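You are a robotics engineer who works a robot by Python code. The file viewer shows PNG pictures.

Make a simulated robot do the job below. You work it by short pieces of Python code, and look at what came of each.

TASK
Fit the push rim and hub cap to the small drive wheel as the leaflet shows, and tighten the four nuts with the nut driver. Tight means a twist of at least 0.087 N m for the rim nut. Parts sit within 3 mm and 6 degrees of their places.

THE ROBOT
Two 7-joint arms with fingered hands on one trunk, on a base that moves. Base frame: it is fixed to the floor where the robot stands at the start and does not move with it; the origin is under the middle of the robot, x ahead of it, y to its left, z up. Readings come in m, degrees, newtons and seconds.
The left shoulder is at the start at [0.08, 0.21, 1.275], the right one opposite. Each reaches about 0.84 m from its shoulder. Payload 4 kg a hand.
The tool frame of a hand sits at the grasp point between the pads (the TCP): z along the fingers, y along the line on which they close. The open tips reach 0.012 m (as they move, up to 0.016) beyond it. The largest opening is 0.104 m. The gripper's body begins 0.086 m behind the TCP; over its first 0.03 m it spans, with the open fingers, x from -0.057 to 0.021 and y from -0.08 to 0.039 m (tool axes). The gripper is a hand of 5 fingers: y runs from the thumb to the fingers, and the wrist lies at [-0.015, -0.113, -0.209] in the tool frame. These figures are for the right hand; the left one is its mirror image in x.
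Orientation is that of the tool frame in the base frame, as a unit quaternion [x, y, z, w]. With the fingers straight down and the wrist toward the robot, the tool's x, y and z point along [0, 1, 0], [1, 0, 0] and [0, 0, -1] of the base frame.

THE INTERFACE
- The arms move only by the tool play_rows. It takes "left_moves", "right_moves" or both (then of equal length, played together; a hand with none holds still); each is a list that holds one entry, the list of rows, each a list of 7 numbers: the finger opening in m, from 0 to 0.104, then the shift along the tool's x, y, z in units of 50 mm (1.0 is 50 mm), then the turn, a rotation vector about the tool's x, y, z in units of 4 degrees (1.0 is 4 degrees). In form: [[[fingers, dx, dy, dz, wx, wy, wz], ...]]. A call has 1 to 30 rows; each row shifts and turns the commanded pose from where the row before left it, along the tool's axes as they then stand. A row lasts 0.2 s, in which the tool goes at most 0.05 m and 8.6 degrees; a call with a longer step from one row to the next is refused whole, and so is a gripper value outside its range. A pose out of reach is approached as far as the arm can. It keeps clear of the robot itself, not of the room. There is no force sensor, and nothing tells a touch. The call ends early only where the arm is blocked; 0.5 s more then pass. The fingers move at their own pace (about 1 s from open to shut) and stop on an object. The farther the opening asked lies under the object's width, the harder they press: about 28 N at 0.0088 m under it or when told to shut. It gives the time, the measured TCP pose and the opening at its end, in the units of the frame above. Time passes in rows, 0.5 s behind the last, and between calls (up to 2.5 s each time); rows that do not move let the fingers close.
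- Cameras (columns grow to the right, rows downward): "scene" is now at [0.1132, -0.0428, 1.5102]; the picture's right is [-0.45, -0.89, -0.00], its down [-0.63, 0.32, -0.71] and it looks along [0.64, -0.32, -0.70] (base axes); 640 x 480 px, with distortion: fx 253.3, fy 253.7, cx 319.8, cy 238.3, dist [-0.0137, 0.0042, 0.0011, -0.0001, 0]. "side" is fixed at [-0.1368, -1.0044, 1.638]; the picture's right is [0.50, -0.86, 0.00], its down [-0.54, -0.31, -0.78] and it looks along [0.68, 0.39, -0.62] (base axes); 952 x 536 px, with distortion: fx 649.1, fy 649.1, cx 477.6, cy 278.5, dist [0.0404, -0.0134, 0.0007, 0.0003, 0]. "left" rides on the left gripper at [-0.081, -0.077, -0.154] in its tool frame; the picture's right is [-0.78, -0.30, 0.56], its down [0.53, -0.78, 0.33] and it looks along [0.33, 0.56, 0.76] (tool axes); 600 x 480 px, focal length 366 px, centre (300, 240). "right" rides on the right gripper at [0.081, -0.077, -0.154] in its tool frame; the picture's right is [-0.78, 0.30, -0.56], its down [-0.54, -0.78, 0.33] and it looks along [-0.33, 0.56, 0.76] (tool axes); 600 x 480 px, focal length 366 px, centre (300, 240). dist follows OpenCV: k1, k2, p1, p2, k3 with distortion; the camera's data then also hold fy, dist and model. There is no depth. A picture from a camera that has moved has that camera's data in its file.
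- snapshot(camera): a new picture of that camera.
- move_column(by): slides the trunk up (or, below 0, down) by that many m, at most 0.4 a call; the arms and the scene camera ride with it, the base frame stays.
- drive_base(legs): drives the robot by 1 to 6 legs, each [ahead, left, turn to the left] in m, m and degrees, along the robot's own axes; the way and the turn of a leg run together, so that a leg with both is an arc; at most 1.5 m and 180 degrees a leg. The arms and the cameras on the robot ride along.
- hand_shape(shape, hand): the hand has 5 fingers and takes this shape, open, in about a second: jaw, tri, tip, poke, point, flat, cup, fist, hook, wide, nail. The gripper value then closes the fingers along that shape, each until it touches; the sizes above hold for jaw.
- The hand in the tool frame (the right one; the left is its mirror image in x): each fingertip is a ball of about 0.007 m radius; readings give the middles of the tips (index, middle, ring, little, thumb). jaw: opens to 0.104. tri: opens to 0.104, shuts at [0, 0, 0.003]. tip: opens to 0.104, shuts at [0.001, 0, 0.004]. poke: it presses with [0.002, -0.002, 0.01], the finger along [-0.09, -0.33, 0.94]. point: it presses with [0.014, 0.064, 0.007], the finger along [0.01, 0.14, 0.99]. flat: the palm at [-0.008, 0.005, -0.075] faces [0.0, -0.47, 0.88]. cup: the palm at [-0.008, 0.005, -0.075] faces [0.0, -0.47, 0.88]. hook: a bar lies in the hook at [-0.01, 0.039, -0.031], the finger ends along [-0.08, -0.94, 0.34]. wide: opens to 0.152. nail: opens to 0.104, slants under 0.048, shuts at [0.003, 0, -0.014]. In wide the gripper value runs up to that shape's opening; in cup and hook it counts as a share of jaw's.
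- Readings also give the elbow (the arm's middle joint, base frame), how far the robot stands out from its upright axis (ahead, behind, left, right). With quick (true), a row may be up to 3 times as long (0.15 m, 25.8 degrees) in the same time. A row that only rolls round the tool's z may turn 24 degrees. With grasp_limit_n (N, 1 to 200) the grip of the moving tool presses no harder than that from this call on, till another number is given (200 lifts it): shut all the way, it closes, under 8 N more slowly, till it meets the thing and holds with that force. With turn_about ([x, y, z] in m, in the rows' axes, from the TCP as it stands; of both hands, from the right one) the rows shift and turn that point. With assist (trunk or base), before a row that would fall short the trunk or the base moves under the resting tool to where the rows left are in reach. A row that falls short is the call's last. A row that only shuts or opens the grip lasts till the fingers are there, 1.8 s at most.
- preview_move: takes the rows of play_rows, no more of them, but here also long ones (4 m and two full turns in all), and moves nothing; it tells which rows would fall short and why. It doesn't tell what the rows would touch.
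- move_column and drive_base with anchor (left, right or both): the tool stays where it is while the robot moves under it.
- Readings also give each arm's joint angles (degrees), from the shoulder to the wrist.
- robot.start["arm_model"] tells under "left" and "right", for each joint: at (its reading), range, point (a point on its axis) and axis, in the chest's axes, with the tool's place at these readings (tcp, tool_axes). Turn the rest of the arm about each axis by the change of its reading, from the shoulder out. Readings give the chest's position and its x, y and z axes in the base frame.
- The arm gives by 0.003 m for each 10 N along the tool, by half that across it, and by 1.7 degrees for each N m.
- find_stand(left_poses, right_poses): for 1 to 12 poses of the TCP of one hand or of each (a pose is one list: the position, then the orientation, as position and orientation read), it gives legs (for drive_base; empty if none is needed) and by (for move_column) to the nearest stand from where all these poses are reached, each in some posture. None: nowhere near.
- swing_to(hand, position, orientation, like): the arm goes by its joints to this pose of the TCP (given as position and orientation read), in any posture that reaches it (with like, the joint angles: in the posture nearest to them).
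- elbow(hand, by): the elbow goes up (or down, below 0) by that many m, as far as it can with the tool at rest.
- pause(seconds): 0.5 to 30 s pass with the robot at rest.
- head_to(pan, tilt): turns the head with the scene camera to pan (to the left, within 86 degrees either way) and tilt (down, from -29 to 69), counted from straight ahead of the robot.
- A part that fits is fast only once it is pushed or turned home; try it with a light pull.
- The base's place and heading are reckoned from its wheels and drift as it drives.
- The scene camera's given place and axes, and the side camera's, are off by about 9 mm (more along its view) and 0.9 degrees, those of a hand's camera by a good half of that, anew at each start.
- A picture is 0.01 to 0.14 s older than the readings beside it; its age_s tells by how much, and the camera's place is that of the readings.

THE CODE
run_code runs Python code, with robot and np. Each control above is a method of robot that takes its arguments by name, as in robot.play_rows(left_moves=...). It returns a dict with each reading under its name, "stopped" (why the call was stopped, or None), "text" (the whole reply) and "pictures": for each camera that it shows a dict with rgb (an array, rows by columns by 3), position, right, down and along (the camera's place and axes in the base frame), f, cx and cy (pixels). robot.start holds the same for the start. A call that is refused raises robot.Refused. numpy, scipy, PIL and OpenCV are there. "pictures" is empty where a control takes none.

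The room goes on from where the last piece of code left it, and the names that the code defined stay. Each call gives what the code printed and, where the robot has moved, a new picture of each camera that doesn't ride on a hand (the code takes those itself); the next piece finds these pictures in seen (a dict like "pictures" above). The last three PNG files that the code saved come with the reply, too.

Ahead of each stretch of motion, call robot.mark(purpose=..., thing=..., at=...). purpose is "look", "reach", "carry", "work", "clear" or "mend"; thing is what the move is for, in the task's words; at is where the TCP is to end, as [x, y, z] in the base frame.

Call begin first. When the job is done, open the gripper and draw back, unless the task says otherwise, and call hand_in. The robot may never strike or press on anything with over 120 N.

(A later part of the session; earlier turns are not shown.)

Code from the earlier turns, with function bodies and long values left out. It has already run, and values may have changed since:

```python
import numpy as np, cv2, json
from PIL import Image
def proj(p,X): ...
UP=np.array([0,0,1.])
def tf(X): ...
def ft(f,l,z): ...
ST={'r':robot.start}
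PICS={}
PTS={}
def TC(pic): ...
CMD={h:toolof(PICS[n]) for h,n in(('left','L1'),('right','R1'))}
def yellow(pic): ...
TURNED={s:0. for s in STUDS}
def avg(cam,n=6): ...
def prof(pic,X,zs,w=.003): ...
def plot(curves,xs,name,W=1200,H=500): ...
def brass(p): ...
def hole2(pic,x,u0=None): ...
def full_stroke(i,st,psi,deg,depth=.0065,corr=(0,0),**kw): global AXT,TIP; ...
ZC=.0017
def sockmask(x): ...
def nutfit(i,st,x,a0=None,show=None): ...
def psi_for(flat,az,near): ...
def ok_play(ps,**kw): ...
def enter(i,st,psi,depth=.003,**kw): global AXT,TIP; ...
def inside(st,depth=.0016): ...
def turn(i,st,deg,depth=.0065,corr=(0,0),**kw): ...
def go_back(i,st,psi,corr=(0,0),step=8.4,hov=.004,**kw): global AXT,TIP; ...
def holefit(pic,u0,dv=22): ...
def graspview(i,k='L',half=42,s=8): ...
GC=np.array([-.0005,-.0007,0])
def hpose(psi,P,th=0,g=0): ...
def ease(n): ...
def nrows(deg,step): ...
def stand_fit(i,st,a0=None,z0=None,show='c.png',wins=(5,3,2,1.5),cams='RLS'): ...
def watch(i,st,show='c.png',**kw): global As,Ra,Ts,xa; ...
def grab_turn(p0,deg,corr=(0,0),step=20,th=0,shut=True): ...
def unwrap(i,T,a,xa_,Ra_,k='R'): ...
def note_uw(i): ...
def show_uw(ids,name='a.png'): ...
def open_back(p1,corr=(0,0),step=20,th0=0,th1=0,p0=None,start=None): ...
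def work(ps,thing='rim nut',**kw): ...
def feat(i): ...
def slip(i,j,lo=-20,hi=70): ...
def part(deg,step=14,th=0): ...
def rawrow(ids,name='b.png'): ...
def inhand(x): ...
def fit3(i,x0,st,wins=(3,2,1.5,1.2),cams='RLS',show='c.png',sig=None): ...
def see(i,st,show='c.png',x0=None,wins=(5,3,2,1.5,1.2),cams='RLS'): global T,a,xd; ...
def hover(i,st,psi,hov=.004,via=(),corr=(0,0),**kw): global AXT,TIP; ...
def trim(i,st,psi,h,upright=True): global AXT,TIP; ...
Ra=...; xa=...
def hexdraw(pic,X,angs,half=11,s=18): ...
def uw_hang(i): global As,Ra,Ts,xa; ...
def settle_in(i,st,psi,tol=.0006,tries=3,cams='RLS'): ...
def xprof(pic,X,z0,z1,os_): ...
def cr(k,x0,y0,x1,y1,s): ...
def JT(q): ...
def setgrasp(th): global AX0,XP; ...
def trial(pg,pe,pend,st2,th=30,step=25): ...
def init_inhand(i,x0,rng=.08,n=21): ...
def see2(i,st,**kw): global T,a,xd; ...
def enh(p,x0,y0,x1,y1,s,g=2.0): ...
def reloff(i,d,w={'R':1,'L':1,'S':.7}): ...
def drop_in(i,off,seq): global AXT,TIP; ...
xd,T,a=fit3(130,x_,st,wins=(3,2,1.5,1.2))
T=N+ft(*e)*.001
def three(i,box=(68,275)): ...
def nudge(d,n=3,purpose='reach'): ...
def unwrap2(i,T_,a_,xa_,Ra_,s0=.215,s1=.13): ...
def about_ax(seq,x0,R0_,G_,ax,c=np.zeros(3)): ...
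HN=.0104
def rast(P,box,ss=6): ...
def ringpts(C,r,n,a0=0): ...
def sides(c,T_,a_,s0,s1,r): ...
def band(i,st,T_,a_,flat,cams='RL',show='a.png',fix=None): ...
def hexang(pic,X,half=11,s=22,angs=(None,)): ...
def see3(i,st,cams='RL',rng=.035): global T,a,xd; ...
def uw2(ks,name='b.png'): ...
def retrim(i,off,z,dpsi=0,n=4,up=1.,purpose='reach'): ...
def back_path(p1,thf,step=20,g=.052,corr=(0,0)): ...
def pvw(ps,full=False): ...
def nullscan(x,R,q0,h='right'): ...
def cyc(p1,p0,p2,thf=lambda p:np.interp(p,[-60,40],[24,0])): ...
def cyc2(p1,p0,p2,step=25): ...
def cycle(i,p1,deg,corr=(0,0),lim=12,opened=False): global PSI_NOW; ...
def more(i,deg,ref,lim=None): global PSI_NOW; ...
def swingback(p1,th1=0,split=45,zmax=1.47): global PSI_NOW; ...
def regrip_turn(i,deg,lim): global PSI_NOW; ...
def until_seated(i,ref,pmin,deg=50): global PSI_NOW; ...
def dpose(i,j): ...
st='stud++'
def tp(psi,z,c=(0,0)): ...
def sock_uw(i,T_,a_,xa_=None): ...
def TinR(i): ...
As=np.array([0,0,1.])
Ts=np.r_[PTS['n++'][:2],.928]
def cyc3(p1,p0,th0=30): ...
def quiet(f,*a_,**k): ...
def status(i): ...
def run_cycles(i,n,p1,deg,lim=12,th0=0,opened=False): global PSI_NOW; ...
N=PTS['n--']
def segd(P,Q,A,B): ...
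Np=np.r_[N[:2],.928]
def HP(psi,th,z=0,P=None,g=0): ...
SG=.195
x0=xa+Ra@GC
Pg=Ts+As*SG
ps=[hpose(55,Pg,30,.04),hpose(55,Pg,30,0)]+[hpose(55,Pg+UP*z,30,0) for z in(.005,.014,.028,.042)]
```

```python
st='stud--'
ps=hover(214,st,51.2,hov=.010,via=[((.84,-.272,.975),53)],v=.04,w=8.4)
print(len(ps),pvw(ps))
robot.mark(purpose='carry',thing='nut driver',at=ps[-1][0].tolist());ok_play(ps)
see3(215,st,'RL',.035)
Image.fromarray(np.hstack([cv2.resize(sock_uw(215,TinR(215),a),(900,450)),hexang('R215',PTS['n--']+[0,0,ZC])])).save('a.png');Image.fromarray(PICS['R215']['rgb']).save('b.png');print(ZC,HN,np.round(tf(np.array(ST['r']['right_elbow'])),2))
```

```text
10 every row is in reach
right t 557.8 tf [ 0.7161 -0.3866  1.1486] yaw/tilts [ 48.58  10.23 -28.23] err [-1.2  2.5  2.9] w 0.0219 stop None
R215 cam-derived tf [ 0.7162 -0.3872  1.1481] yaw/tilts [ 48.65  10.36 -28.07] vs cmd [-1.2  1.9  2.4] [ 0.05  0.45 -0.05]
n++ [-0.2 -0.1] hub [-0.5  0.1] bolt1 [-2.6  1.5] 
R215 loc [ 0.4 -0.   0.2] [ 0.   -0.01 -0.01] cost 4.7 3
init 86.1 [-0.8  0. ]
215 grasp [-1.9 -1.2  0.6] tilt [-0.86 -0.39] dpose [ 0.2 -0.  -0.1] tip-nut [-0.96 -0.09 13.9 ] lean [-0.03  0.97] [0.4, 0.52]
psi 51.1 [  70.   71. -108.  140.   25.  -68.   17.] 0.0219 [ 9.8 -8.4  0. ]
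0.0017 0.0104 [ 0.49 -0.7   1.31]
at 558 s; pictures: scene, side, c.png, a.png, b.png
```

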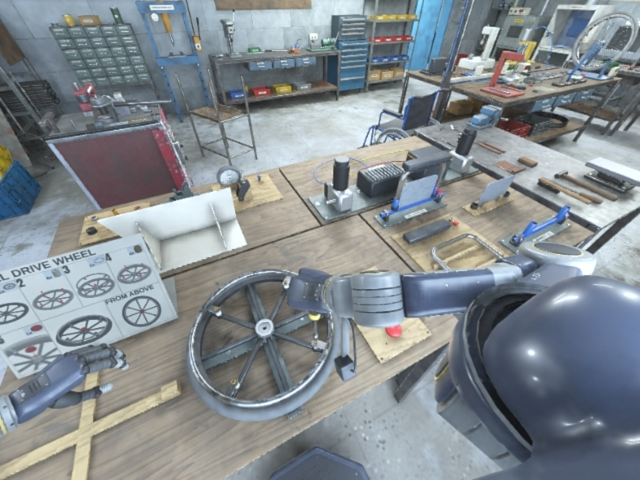

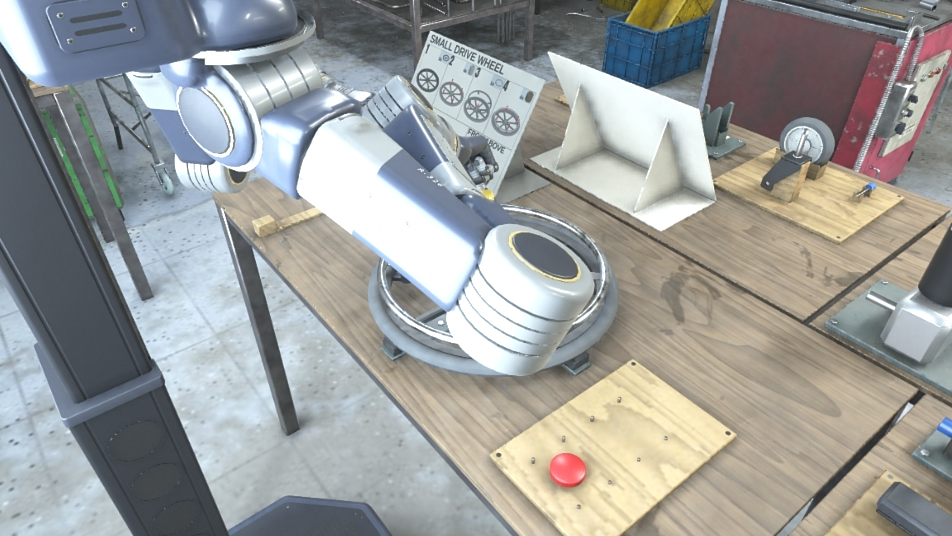

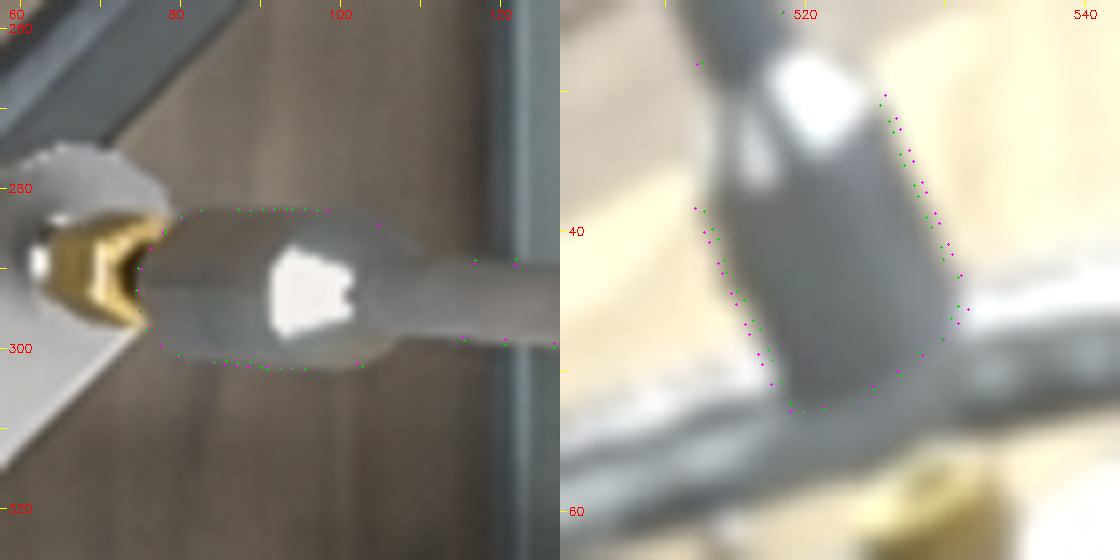

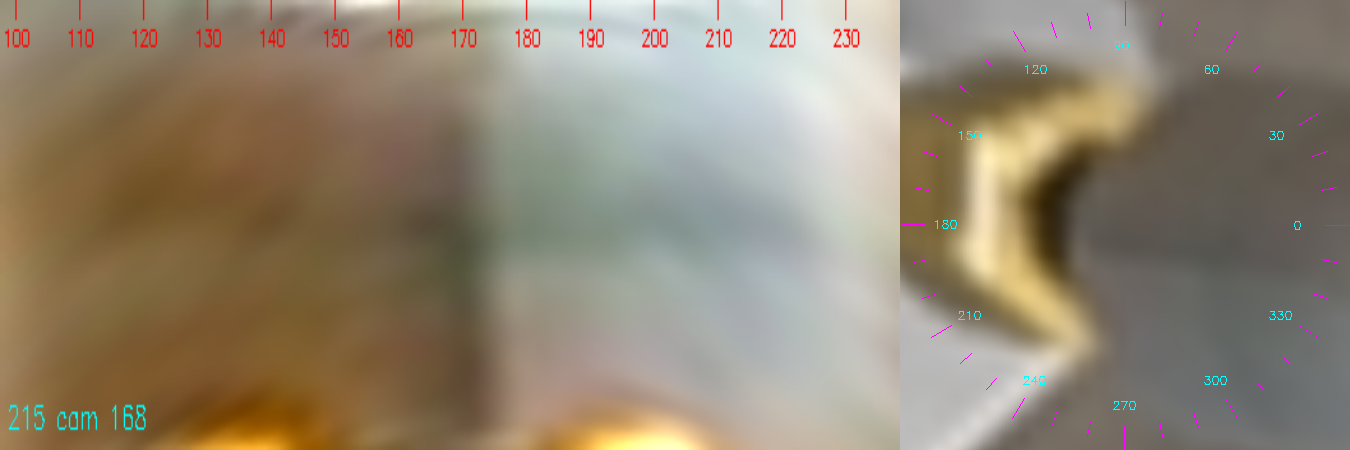

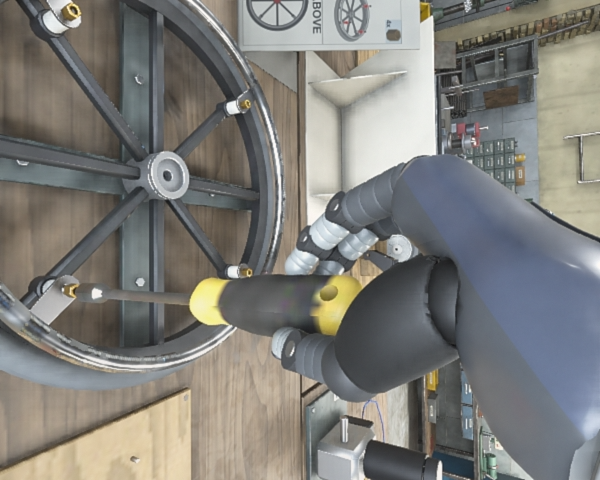

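```python
off,_=band(215,st,T,a,176.6,cams='RL',fix=1)
```

```text
R sides 0.10 0.20 r 7.45 3.62 nut [-0.04 -0.23] nose 0.23 flat 177 diff [8.83 1.55] chi 4.3
   L sides -0.10 0.05 r 7.05 3.22 nut [-0.32 -1.51] nose -7.43 flat 177 diff [-0.16 -2.1 ] chi 3.3
[ 2.33 -1.08  5.05] res [-2.24 -0.21 -3.51 -0.75]
at 558 s; pictures: a.png
```

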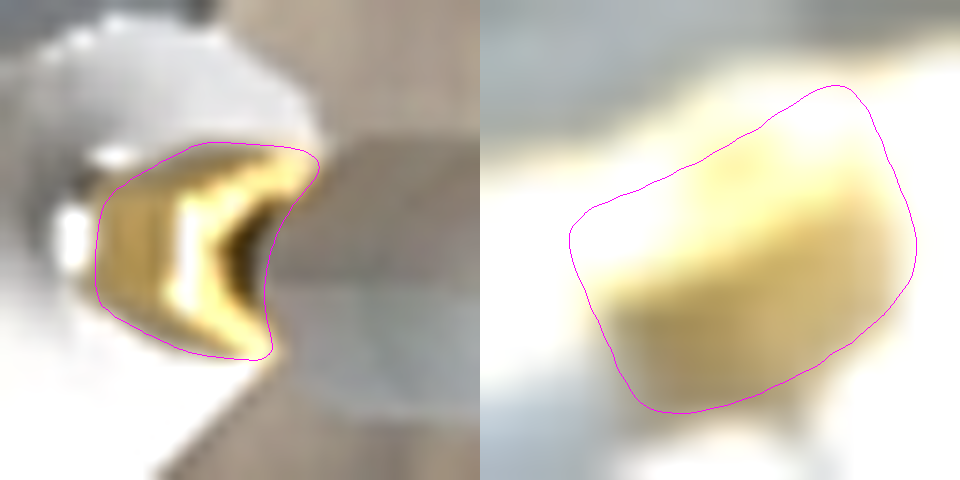

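```python
def rectL(i,k='L',z=(-.018,.04),res=.0001,hw=.014):
    N=PTS['n'+st[4:]];c=TC(f'{k}{i}');v=c['position']-N;b=np.cross(UP,v);b/=np.linalg.norm(b)
    gx=np.arange(-hw,hw+1e-9,res);gz=np.arange(z[1],z[0],-res);P=N+gx[None,:,None]*b+gz[:,None,None]*UP
    u=proj(c,P.reshape(-1,3)).reshape(len(gz),len(gx),2).astype(np.float32)
    return cv2.remap(c['rgb'].astype(np.float32),u[...,0],u[...,1],cv2.INTER_CUBIC),gx*1e3,gz*1e3,b
def edgesL(im,gx,gz,z0,z1,r,w=2.5,ch=None):
    p=im[(gz>z0)&(gz<z1)].mean(0);p=p.mean(1) if ch is None else p[:,ch];g=np.gradient(cv2.GaussianBlur(p[None],(0,0),3)[0]);o=[]
    for s in(-1,1):
        m=np.abs(gx-s*r)<w;gg=np.clip(s*g[m],0,None)**2;o.append((gg*gx[m]).sum()/gg.sum())
    return np.round([np.mean(o),(o[1]-o[0])/2],2)
ims=[rectL(i) for i in(205,207,209,210,212,213,214)];gx,gz,bL=ims[0][1:];avg=np.mean([m[0] for m in ims],0);cur=rectL(215)[0]
print('b',tf(bL))
for z0 in(-16,-14,-12,-10,-8,-6,-4,-2): print(z0,edgesL(avg,gx,gz,z0,z0+2,5,3.5),edgesL(avg,gx,gz,z0,z0+2,5,3.5,2),edgesL(cur,gx,gz,z0,z0+2,5,3.5))
for z0 in(14,18,22,26,30): print(z0,edgesL(cur,gx,gz,z0,z0+4,7.3,3.5))
def showL(l,name='a.png'):
    o=[]
    for im in l:
        im=cv2.resize(np.clip(im,0,255).astype(np.uint8),None,fx=1.5,fy=1.5).copy()
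        for x in(-7.45,-5.5,0,5.5,7.45): X=int((x-gx[0])*15);im[::6,X]=(255,0,255)
        for z in range(-15,40,5): Y=int((gz[0]-z)*15);im[Y,:15]=(255,0,0);cv2.putText(im,str(z),(16,Y+4),0,.4,(255,0,0),1)
        o.append(im)
    Image.fromarray(np.hstack(o)).save(name)
showL([avg,cur,rectL(214,'S')[0],rectL(215,'R')[0]])
```

```text
b [-0.9936 -0.113   0.    ]
-16 [0.21 2.55] [0.17 2.52] [-0.03  1.77]
-14 [0.17 2.37] [0.15 2.37] [-0.07  1.84]
-12 [0.34 2.82] [0.36 2.87] [0.34 2.43]
-10 [0.25 4.03] [0.25 4.01] [0.92 3.68]
-8 [-0.13  5.13] [-0.15  5.04] [0.1  5.02]
-6 [-0.13  5.18] [-0.16  5.11] [0.23 5.19]
-4 [-0.14  5.28] [-0.2   5.23] [0.11 5.32]
-2 [-1.33  4.55] [-1.19  4.66] [-0.3   5.04]
14 [1.06 6.95]
18 [1.   7.01]
22 [0.8  7.14]
26 [0.79 7.1 ]
30 [1.14 7.11]
at 558 s; pictures: a.png
```

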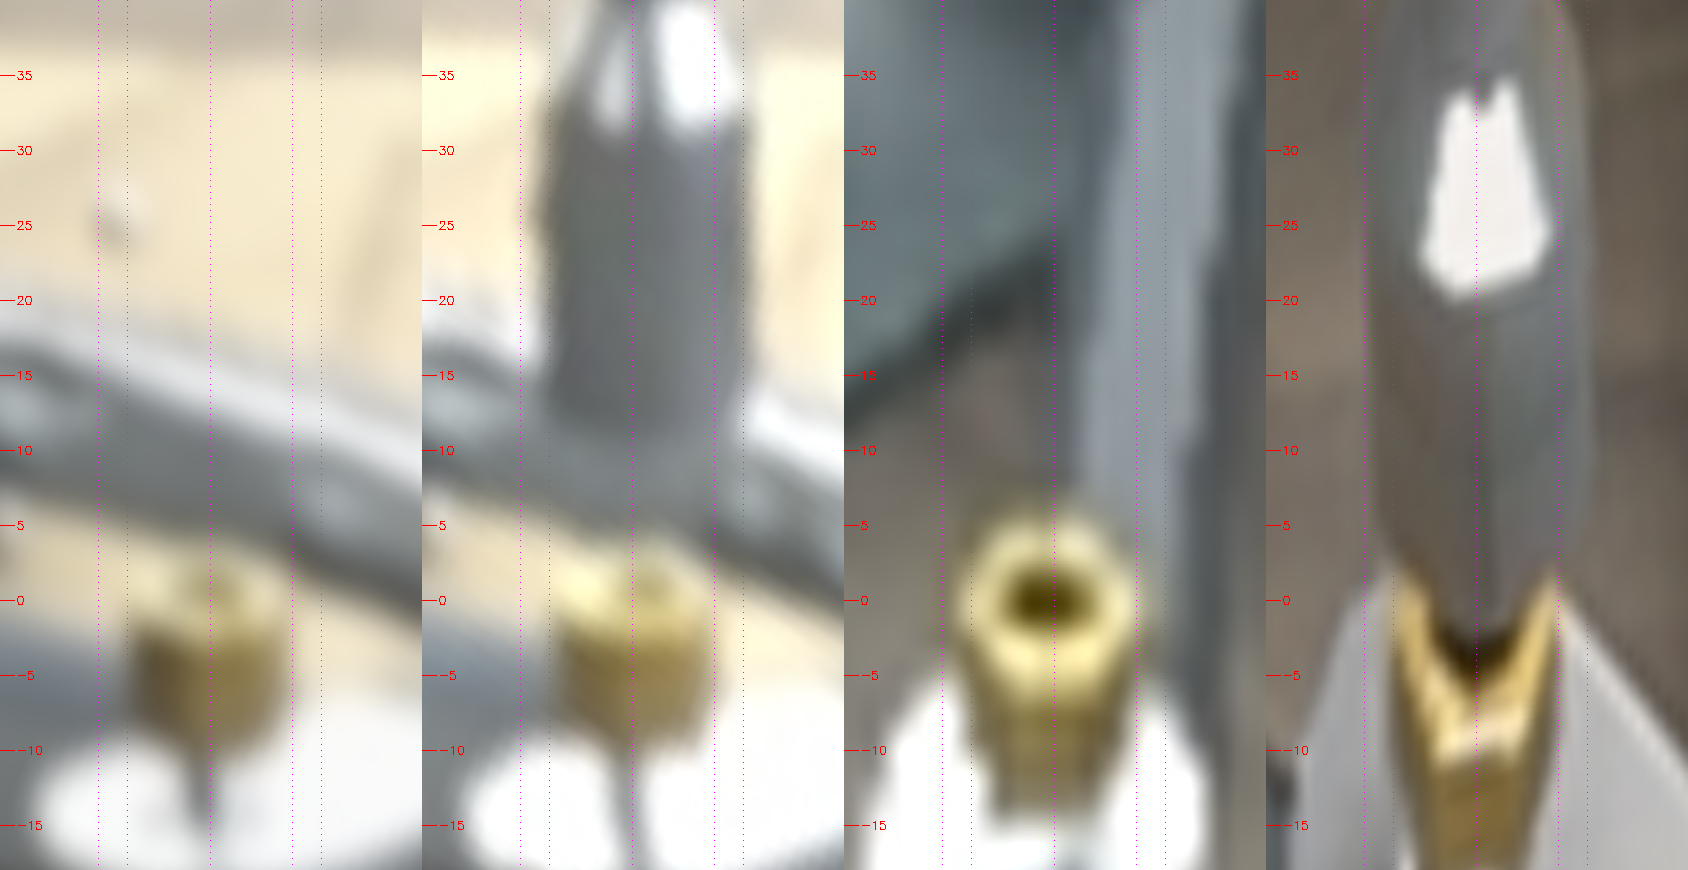

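```python
def offRL(i,dR,bl,wz=None):
    N=PTS['n'+st[4:]];c=TC(f'R{i}');J=np.array([(proj(c,N+[0,0,.004]+e*.001)[0]-proj(c,N+[0,0,.004])[0]) for e in(ft(1,0,0),ft(0,1,0),UP)]).T
    A=np.vstack([J,tf(bL)]);b=np.r_[dR,bl]
    if wz is not None: A=np.vstack([A,[0,0,.5]]);b=np.r_[b,wz*.5]
    x=np.linalg.lstsq(A,b,rcond=None)[0];print('off',np.round(x,2),'res',np.round(A@x-b,2));return x
off=offRL(215,[8.83,1.55],.85,13.9)
retrim(215,off,z=3.6,dpsi=2.5,n=4,up=1)
see3(216,st,'RL',.02)
band(216,st,T,a,176.6,cams='R',fix=1,show='b.png')
cur=rectL(216)[0]
for z0 in(-8,-6,-4): print(z0,edgesL(cur,gx,gz,z0,z0+2,5,3.5))
for z0 in(14,18,22): print(z0,edgesL(cur,gx,gz,z0,z0+3,7.3,3.5))
showL([avg,cur,rectL(216,'R')[0]])
```

```text
off [-0.82 -0.45 13.87] res [ 0.01 -0.    0.01 -0.01]
right t 558.8 tf [ 0.7169 -0.3891  1.1376] yaw/tilts [ 50.88   9.21 -28.07] err [-1.3  2.9  2.1] w 0.0219 stop None
R216 cam-derived tf [ 0.7166 -0.3884  1.138 ] yaw/tilts [ 50.91   9.14 -28.07] vs cmd [-1.5  3.6  2.5] [ 0.04 -0.04 -0.28]
n++ [ 1.9 -1.7] n-+ [ 1.2 -2.8] hub [ 0.3 -1.9] bolt1 [-1.2 -1.1] 
R216 loc [-0.5 -1.4 -1.3] [-0.04  0.03 -0.01] cost 9.4 4
init 74.1 [-0.6 -0.4]
216 grasp [-2.  -1.3  0.3] tilt [-0.59 -0.44] dpose [ 0.5 -0.1  0.3] tip-nut [0.06 0.92 2.89] lean [-0.19 -0.25] [0.42, 0.5]
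psi 53.4 [  75.   71. -112.  138.   24.  -60.   14.] 0.0219 [ 9.8 -8.4  0. ]
   R sides -0.10 0.20 r 7.25 3.62 nut [-0.69 -0.5 ] nose -0.79 flat 177 diff [ 1.34 -0.65] chi 1.6
[0.78 0.45 0.42] res [0. 0.]
-8 [0.26 5.11]
-6 [0.34 5.24]
-4 [0.33 5.25]
14 [-0.46  6.99]
18 [-0.26  7.04]
22 [0.32 6.96]
at 559 s; pictures: scene, side, c.png, b.png, a.png
```

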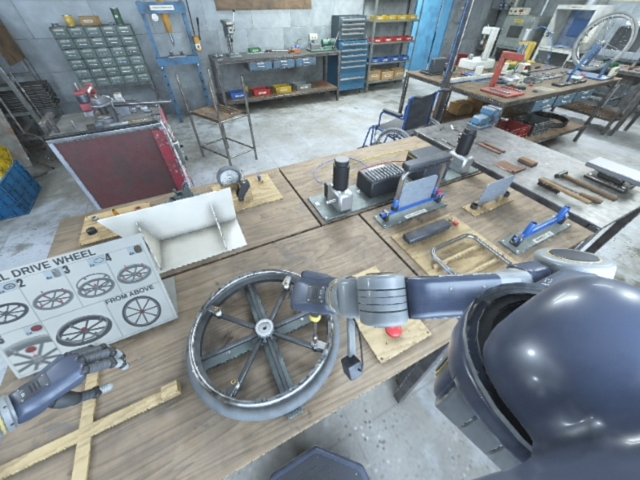

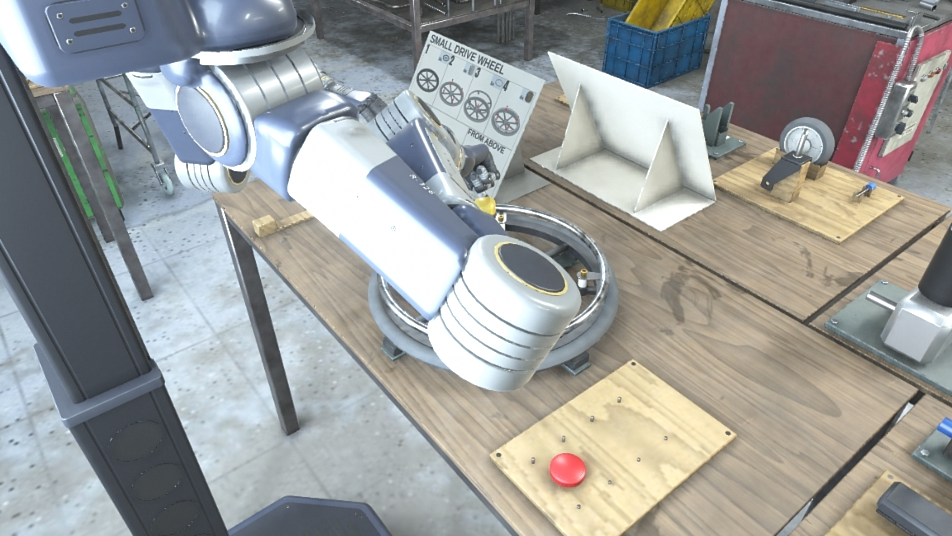

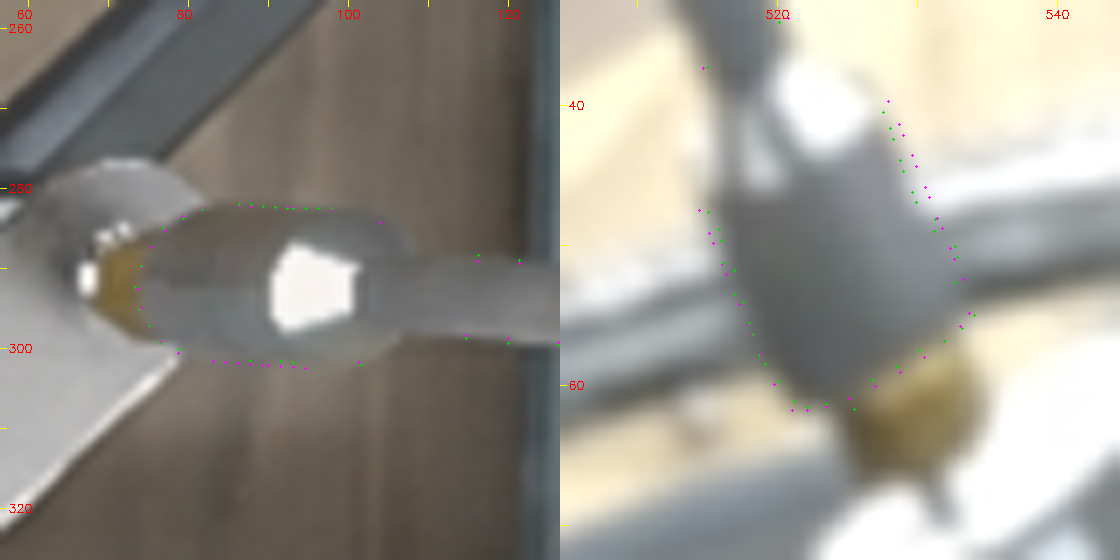

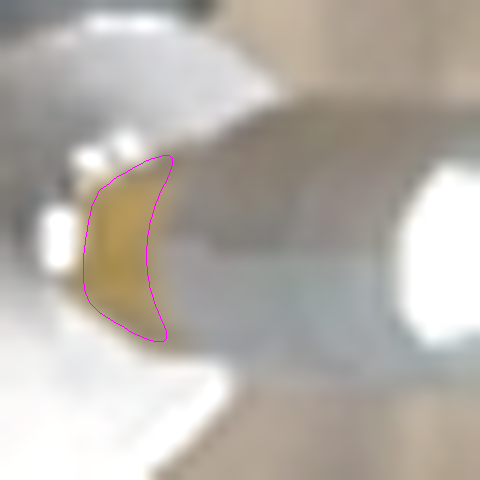

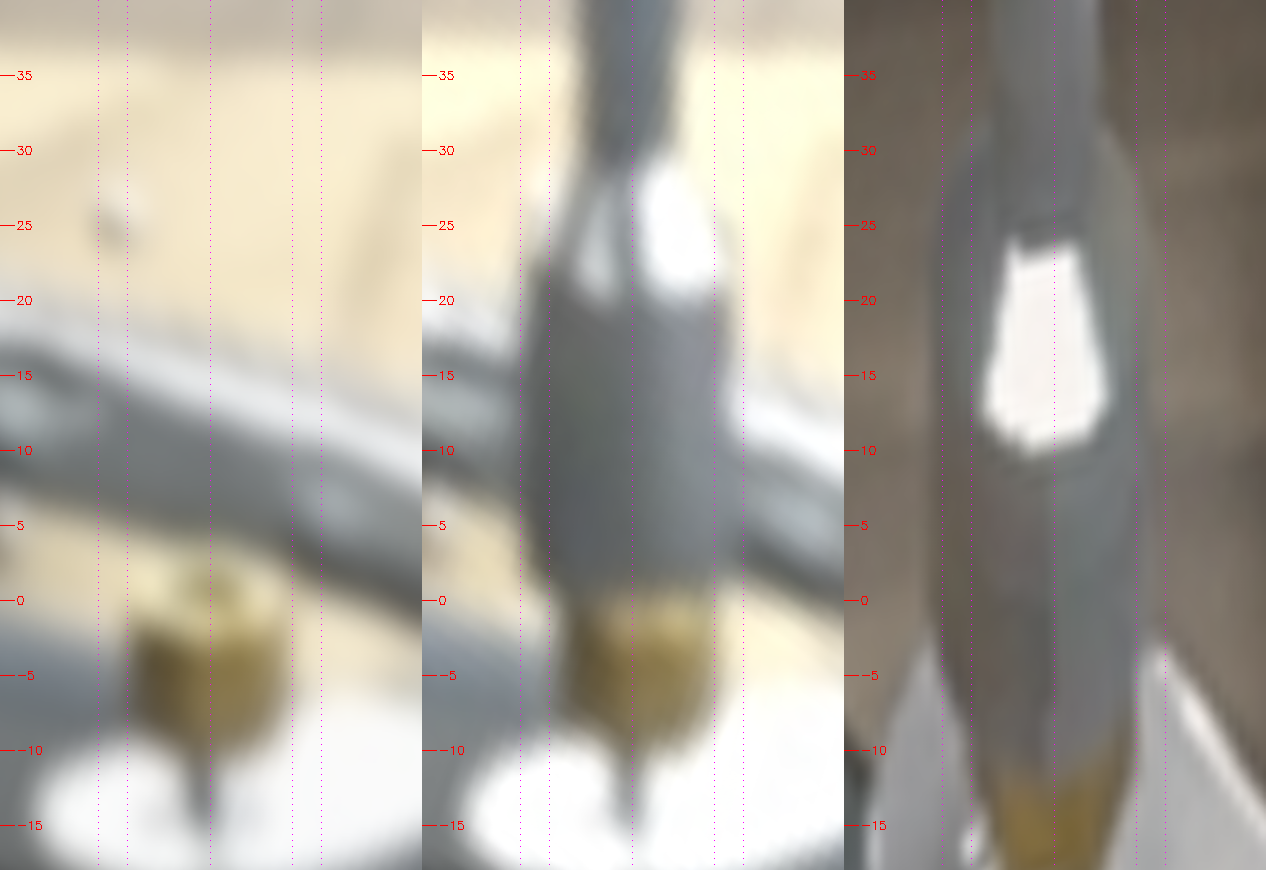

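```python
def topv(pic,z,hw=.016,res=.0001):
    N=PTS['n'+st[4:]];c=TC(pic);g=np.arange(-hw,hw,res);P=np.r_[N[:2],z]+g[None,:,None]*ft(1,0,0)-g[:,None,None]*ft(0,1,0)
    u=proj(c,P.reshape(-1,3)).reshape(len(g),len(g),2).astype(np.float32);return cv2.remap(c['rgb'].astype(np.float32),u[...,0],u[...,1],cv2.INTER_CUBIC)
A=topv('R215',.929);B=topv('R216',.929)
Image.fromarray(np.clip(cv2.resize(np.hstack([A,B,(A+B)/2]),None,fx=2,fy=2),0,255).astype(np.uint8)).save('a.png')
for i in(215,216):
    c=TC(f'R{i}');N=PTS['n--'];u=proj(c,N+[0,0,ZC-HN])[0];Tk=TinR(i);ut=proj(c,Tk)[0]
    fl=np.radians(176.6);ub=proj(c,N+[0,0,ZC-HN+.0005]+ft(np.cos(fl),np.sin(fl),0)*.0049)[0];v=tf(c['position']-Tk);v[2]=0;un=proj(c,Tk+ft(*(v/np.linalg.norm(v)))*.00745)[0]
    print(i,'nut foot edge',np.round(ub,2),'nose',np.round(un,2))
    y=int(round((ub[1]+un[1])/2));im=c['rgb'][y-1:y+2,58:100].astype(float).mean(0);print(' x',list(range(58,82)));print(' lum',np.round(im.mean(1))[:24].astype(int).tolist());print(' R-B',np.round(im[:,0]-im[:,2])[:24].astype(int).tolist());print(' hl',np.round(im.mean(1))[28:38].astype(int).tolist())
```

```text
215 nut foot edge [ 64.27 290.56] nose [ 75.23 290.99]
 x [58, 59, 60, 61, 62, 63, 64, 65, 66, 67, 68, 69, 70, 71, 72, 73, 74, 75, 76, 77, 78, 79, 80, 81]
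 lum [129, 124, 111, 124, 182, 170, 112, 95, 96, 96, 93, 134, 215, 173, 124, 54, 40, 84, 89, 87, 86, 87, 87, 86]
 R-B [2, 3, 2, 1, 6, 20, 40, 57, 66, 67, 63, 55, 58, 73, 78, 57, 31, 17, 13, 13, 13, 12, 10, 9]
 hl [91, 95, 98, 101, 102, 132, 219, 240, 240, 239]
216 nut foot edge [ 70.2  292.51] nose [ 74.27 291.04]
 x [58, 59, 60, 61, 62, 63, 64, 65, 66, 67, 68, 69, 70, 71, 72, 73, 74, 75, 76, 77, 78, 79, 80, 81]
 lum [149, 145, 140, 133, 125, 115, 105, 94, 122, 216, 211, 122, 94, 96, 96, 98, 105, 106, 106, 104, 98, 97, 97, 97]
 R-B [3, 4, 3, 3, 3, 3, 3, 2, 2, 5, 15, 35, 54, 62, 60, 47, 27, 11, 5, 5, 5, 5, 4, 3]
 hl [105, 109, 112, 111, 140, 230, 246, 244, 244, 244]
at 559 s; pictures: a.png
```

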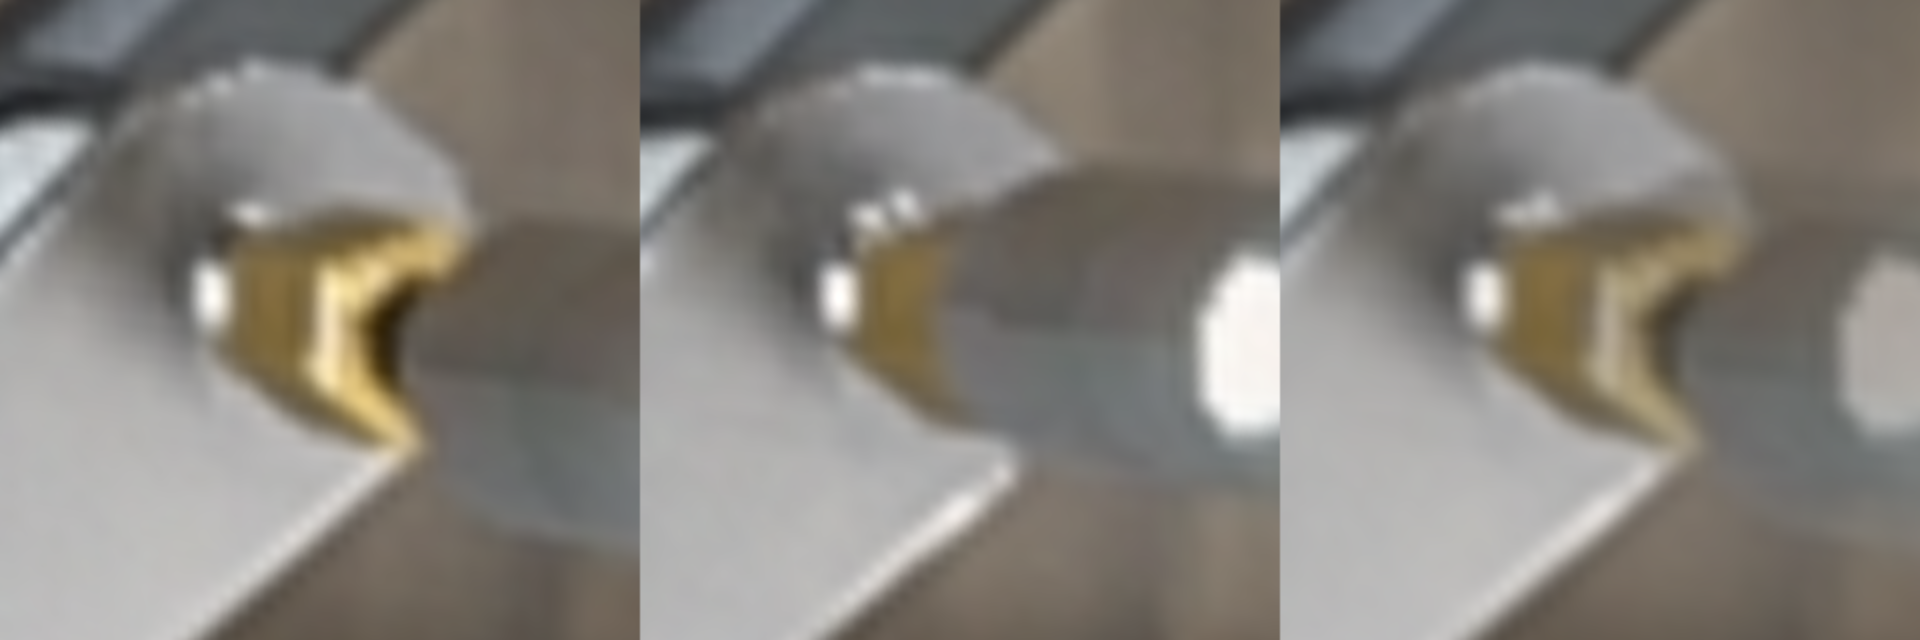

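```python
off=offRL(216,[2.35,-.65],-.55,3.0)
im=rectL(216,'R')[0]
for z0,z1,r in((-14,-12,4.8),(2,8,7.45),(8,20,7.45),(33,39,3.6)): print(z0,edgesL(im,gx,gz,z0,z1,r,1.5))
p=(im[...,0]-im[...,2])[(gz>-17)&(gz<-12)].mean(0);p=np.clip(p-15,0,None);print('nut chroma mid',(p*gx).sum()/p.sum())
im=rectL(215,'R')[0];p=(im[...,0]-im[...,2])[(gz>-17)&(gz<-12)].mean(0);p=np.clip(p-15,0,None);print('215 nut chroma mid',(p*gx).sum()/p.sum());p=(im[...,0]-im[...,2])[(gz>-6)&(gz<-2)].mean(0);p=np.clip(p-15,0,None);print('215 nut top mid',(p*gx).sum()/p.sum())
Image.fromarray(cv2.resize(sock_uw(216,TinR(216),a),(900,300))).save('b.png')
```

```text
off [0.34 0.57 2.67] res [ 0.11 -0.01  0.15 -0.17]
-14 [-0.24  5.05]
2 [-1.13  7.16]
8 [-0.88  7.38]
code287:9: RuntimeWarning: invalid value encountered in scalar divide
  m=np.abs(gx-s*r)<w;gg=np.clip(s*g[m],0,None)**2;o.append((gg*gx[m]).sum()/gg.sum())
33 [nan nan]
nut chroma mid -0.1887924954245555
215 nut chroma mid -0.1458281688146119
215 nut top mid -0.09448803643563451
at 559 s; pictures: b.png
```

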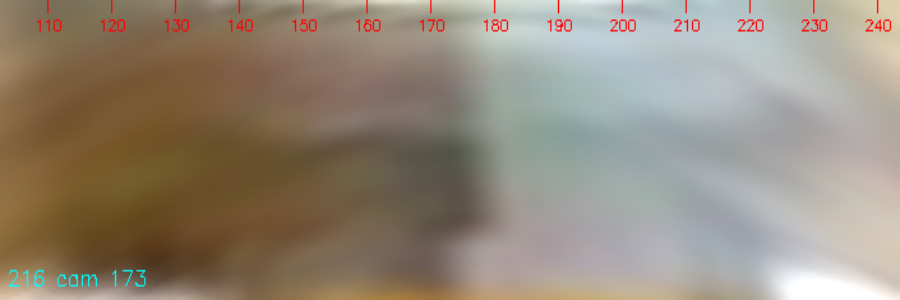

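```python
nudge((-.35,-.6,-.7),3)
see3(217,st,'RL',.012)
def meas(i):
    cur=rectL(i)[0];n=np.mean([edgesL(cur,gx,gz,z0,z0+2,5,3.5)[0] for z0 in(-8,-6,-4)]);s=[edgesL(cur,gx,gz,z0,z0+3,7.3,3.5)[0] for z0 in(13,16)]+[edgesL(cur,gx,gz,32,39,3.4,2.5)[0]];print('L nut',round(n,2),'socket',s)
    im=rectL(i,'R')[0];p=(im[...,0]-im[...,2])[(gz>-17)&(gz<-13)].mean(0);p=np.clip(p-15,0,None);print('R nut',round((p*gx).sum()/p.sum(),2),'socket',edgesL(im,gx,gz,8,20,7.45,1.8))
    c=TC(f'R{i}');y=int(round(proj(c,TinR(i))[0][1]));r=c['rgb'][y-1:y+2,62:100].astype(float).mean(0);print(' x',list(range(62,80)));print(' lum',np.round(r.mean(1))[:18].astype(int).tolist());print(' R-B',np.round(r[:,0]-r[:,2])[:18].astype(int).tolist());print(' hl86',np.round(r.mean(1))[24:34].astype(int).tolist())
    showL([avg,cur,im])
meas(216);meas(217)
```

```text
right t 559.7 tf [ 0.7163 -0.3898  1.1367] yaw/tilts [ 50.88   9.23 -27.96] err [-1.5  2.8  1.9] w 0.0227 stop None
R217 cam-derived tf [ 0.7171 -0.3902  1.1368] yaw/tilts [ 50.86   9.21 -28.11] vs cmd [-0.7  2.4  2. ] [-0.04 -0.03 -0.33]
n++ [ 0.6 -0.5] n-+ [ 0.7 -1.4] hub [ 0.4 -0.5] bolt1 [-2.2 -1.6] 
R217 loc [-0.1 -0.6 -0.8] [-0.02  0.01  0.  ] cost 5.7 4
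init 76.7 [-0.6 -0.4]
217 grasp [-1.6 -1.8  0.2] tilt [-0.67 -0.27] dpose [ 0.1 -0.1  0. ] tip-nut [0.3  0.14 2.02] lean [-0.39 -0.29] [0.44, 0.47]
psi 53.4 [  75.   71. -112.  138.   24.  -60.   14.] 0.0227 [ 9.8 -8.4  0. ]
L nut 0.31 socket [np.float64(-0.68), np.float64(-0.38), np.float64(-0.35)]
R nut -0.24 socket [-0.89  7.39]
 x [62, 63, 64, 65, 66, 67, 68, 69, 70, 71, 72, 73, 74, 75, 76, 77, 78, 79]
 lum [125, 115, 105, 94, 122, 216, 211, 122, 94, 96, 96, 98, 105, 106, 106, 104, 98, 97]
 R-B [3, 3, 3, 2, 2, 5, 15, 35, 54, 62, 60, 47, 27, 11, 5, 5, 5, 5]
 hl86 [105, 109, 112, 111, 140, 230, 246, 244, 244, 244]
L nut 0.18 socket [np.float64(-0.32), np.float64(-0.19), np.float64(-0.4)]
R nut -0.11 socket [-0.05  7.4 ]
 x [62, 63, 64, 65, 66, 67, 68, 69, 70, 71, 72, 73, 74, 75, 76, 77, 78, 79]
 lum [134, 123, 113, 104, 105, 176, 236, 168, 105, 99, 102, 102, 105, 104, 104, 105, 103, 98]
 R-B [3, 3, 3, 1, -2, -2, 5, 21, 42, 59, 64, 54, 35, 17, 7, 6, 7, 6]
 hl86 [106, 109, 113, 113, 130, 203, 251, 254, 253, 253]
at 560 s; pictures: scene, side, c.png, a.png
```

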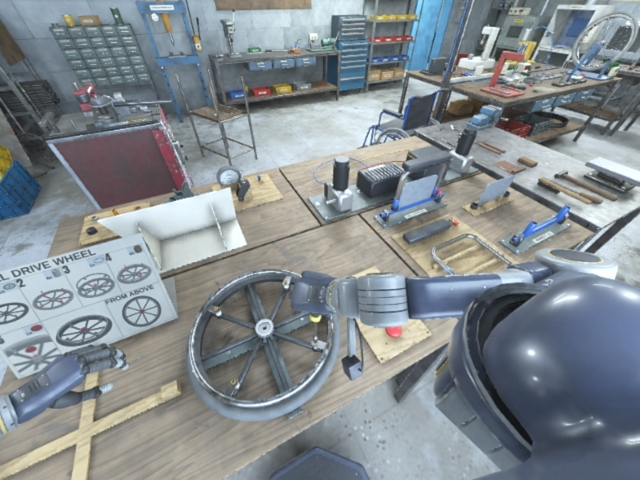

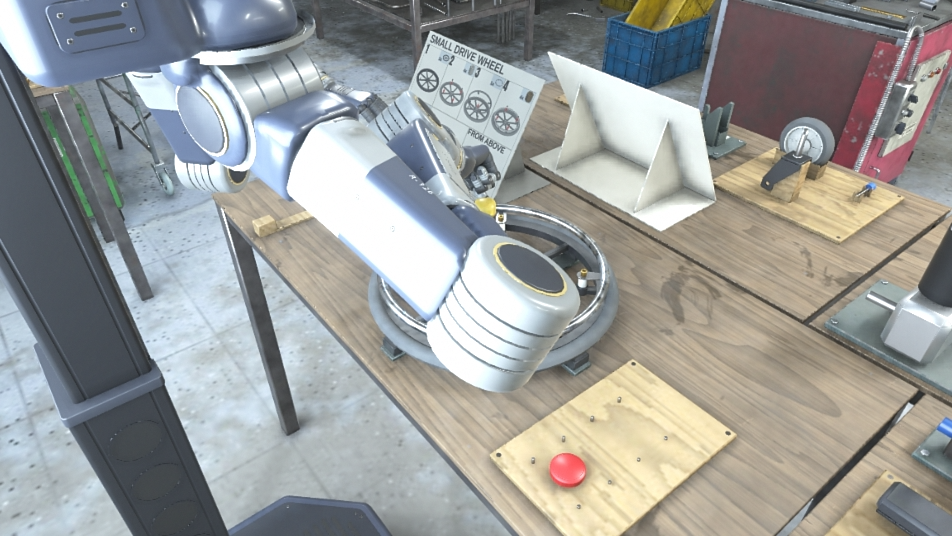

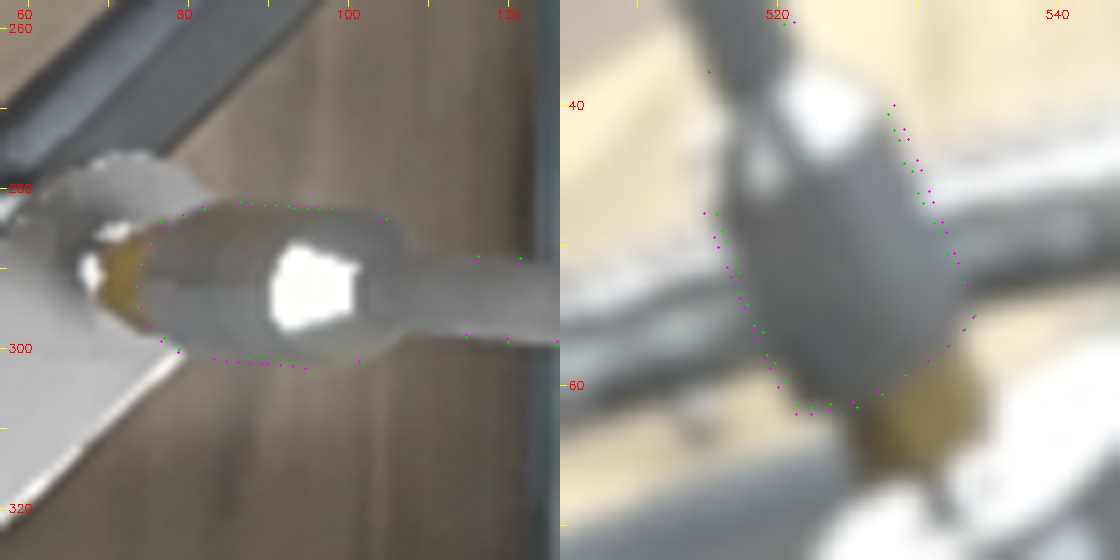

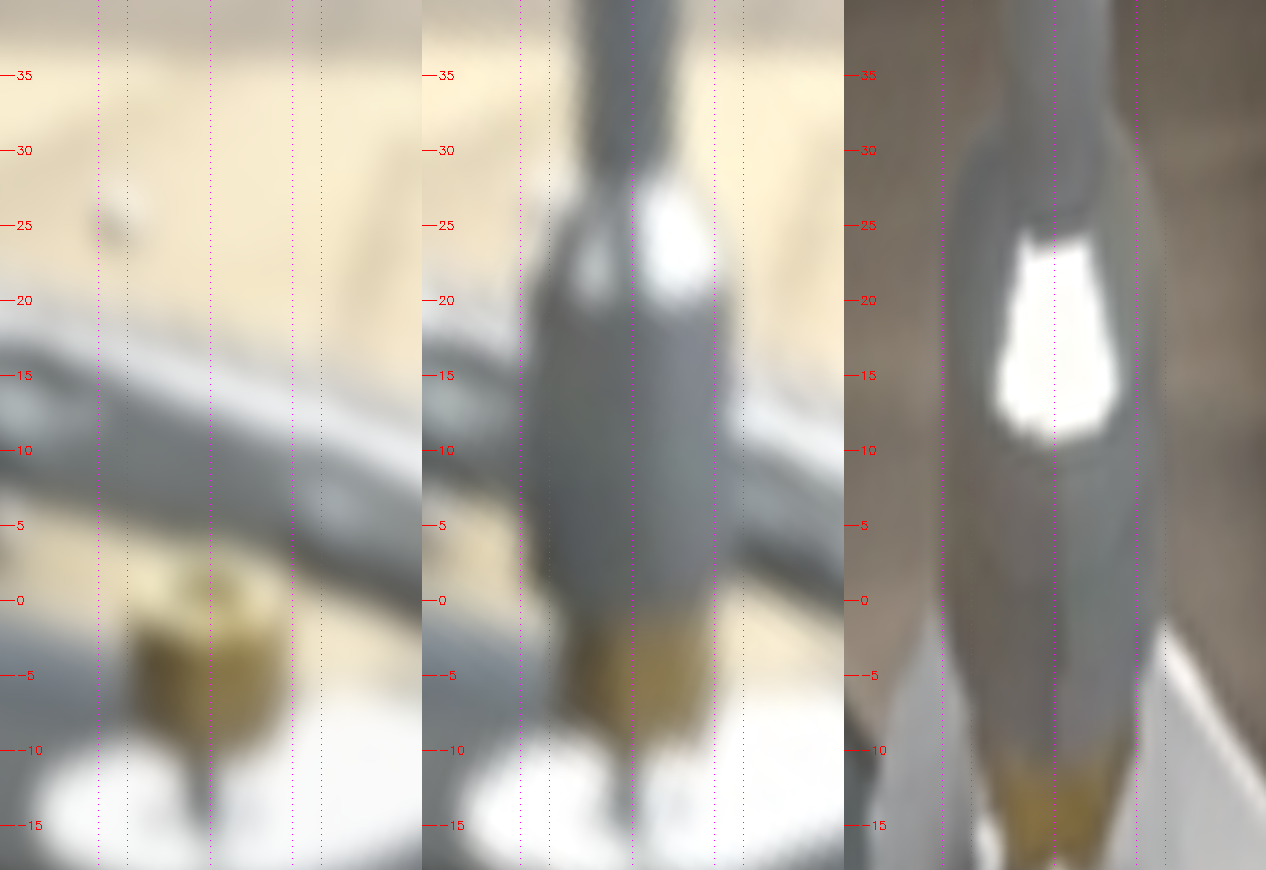

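```python
x0,R0_=CMD['right']
ps=[(x0+ft(*d)*.001,R0_,0) for d in[(-.45,0,-.1),(-.45,0,-.7),(-.45,0,-1.8),(-.45,0,-3.2),(-.45,0,-4.6),(-.45,0,-5.2)]]
robot.mark(purpose='work',thing='rim nut',at=ps[-1][0].tolist());ok_play(ps)
see3(218,st,'RL',.012);meas(218)
```

```text
right t 560.9 tf [ 0.7163 -0.3909  1.132 ] yaw/tilts [ 50.98   9.26 -27.96] err [-1.1  1.7  2.4] w 0.0221 stop None
R218 cam-derived tf [ 0.717  -0.3899  1.1303] yaw/tilts [ 50.92   9.21 -27.93] vs cmd [-0.3  2.7  0.7] [ 0.07  0.11 -0.29]
n++ [ 0.4 -0.2] n-+ [-0.4 -0.8] hub [-1.1 -0.9] bolt1 [-2.6  1.1] 
R218 loc [ 0.4 -0.4 -0.1] [-0.01  0.    0.01] cost 7.4 4
init 78.8 [-0.5 -0.4]
218 grasp [-2.1 -1.3 -1.2] tilt [-0.47 -0.41] dpose [-0.1 -0.1  0.2] tip-nut [-0.27  0.92 -2.25] lean [ 0.02 -0.36] [0.43, 0.4]
psi 53.4 [  76.   70. -113.  138.   23.  -60.   14.] 0.0221 [ 9.8 -8.1  0. ]
L nut -0.13 socket [np.float64(-0.03), np.float64(1.82), np.float64(-0.02)]
code291:5: RuntimeWarning: invalid value encountered in scalar divide
  im=rectL(i,'R')[0];p=(im[...,0]-im[...,2])[(gz>-17)&(gz<-13)].mean(0);p=np.clip(p-15,0,None);print('R nut',round((p*gx).sum()/p.sum(),2),'socket',edgesL(im,gx,gz,8,20,7.45,1.8))
R nut nan socket [nan nan]
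 x [62, 63, 64, 65, 66, 67, 68, 69, 70, 71, 72, 73, 74, 75, 76, 77, 78, 79]
 lum [147, 143, 141, 137, 135, 127, 120, 110, 127, 214, 247, 194, 120, 109, 109, 109, 107, 106]
 R-B [0, 0, 0, 0, 1, 0, 1, 1, 2, 4, 4, 16, 19, 13, 7, 5, 6, 6]
 hl86 [111, 114, 117, 118, 125, 176, 252, 255, 255, 255]
at 561 s; pictures: scene, side, c.png, a.png
```

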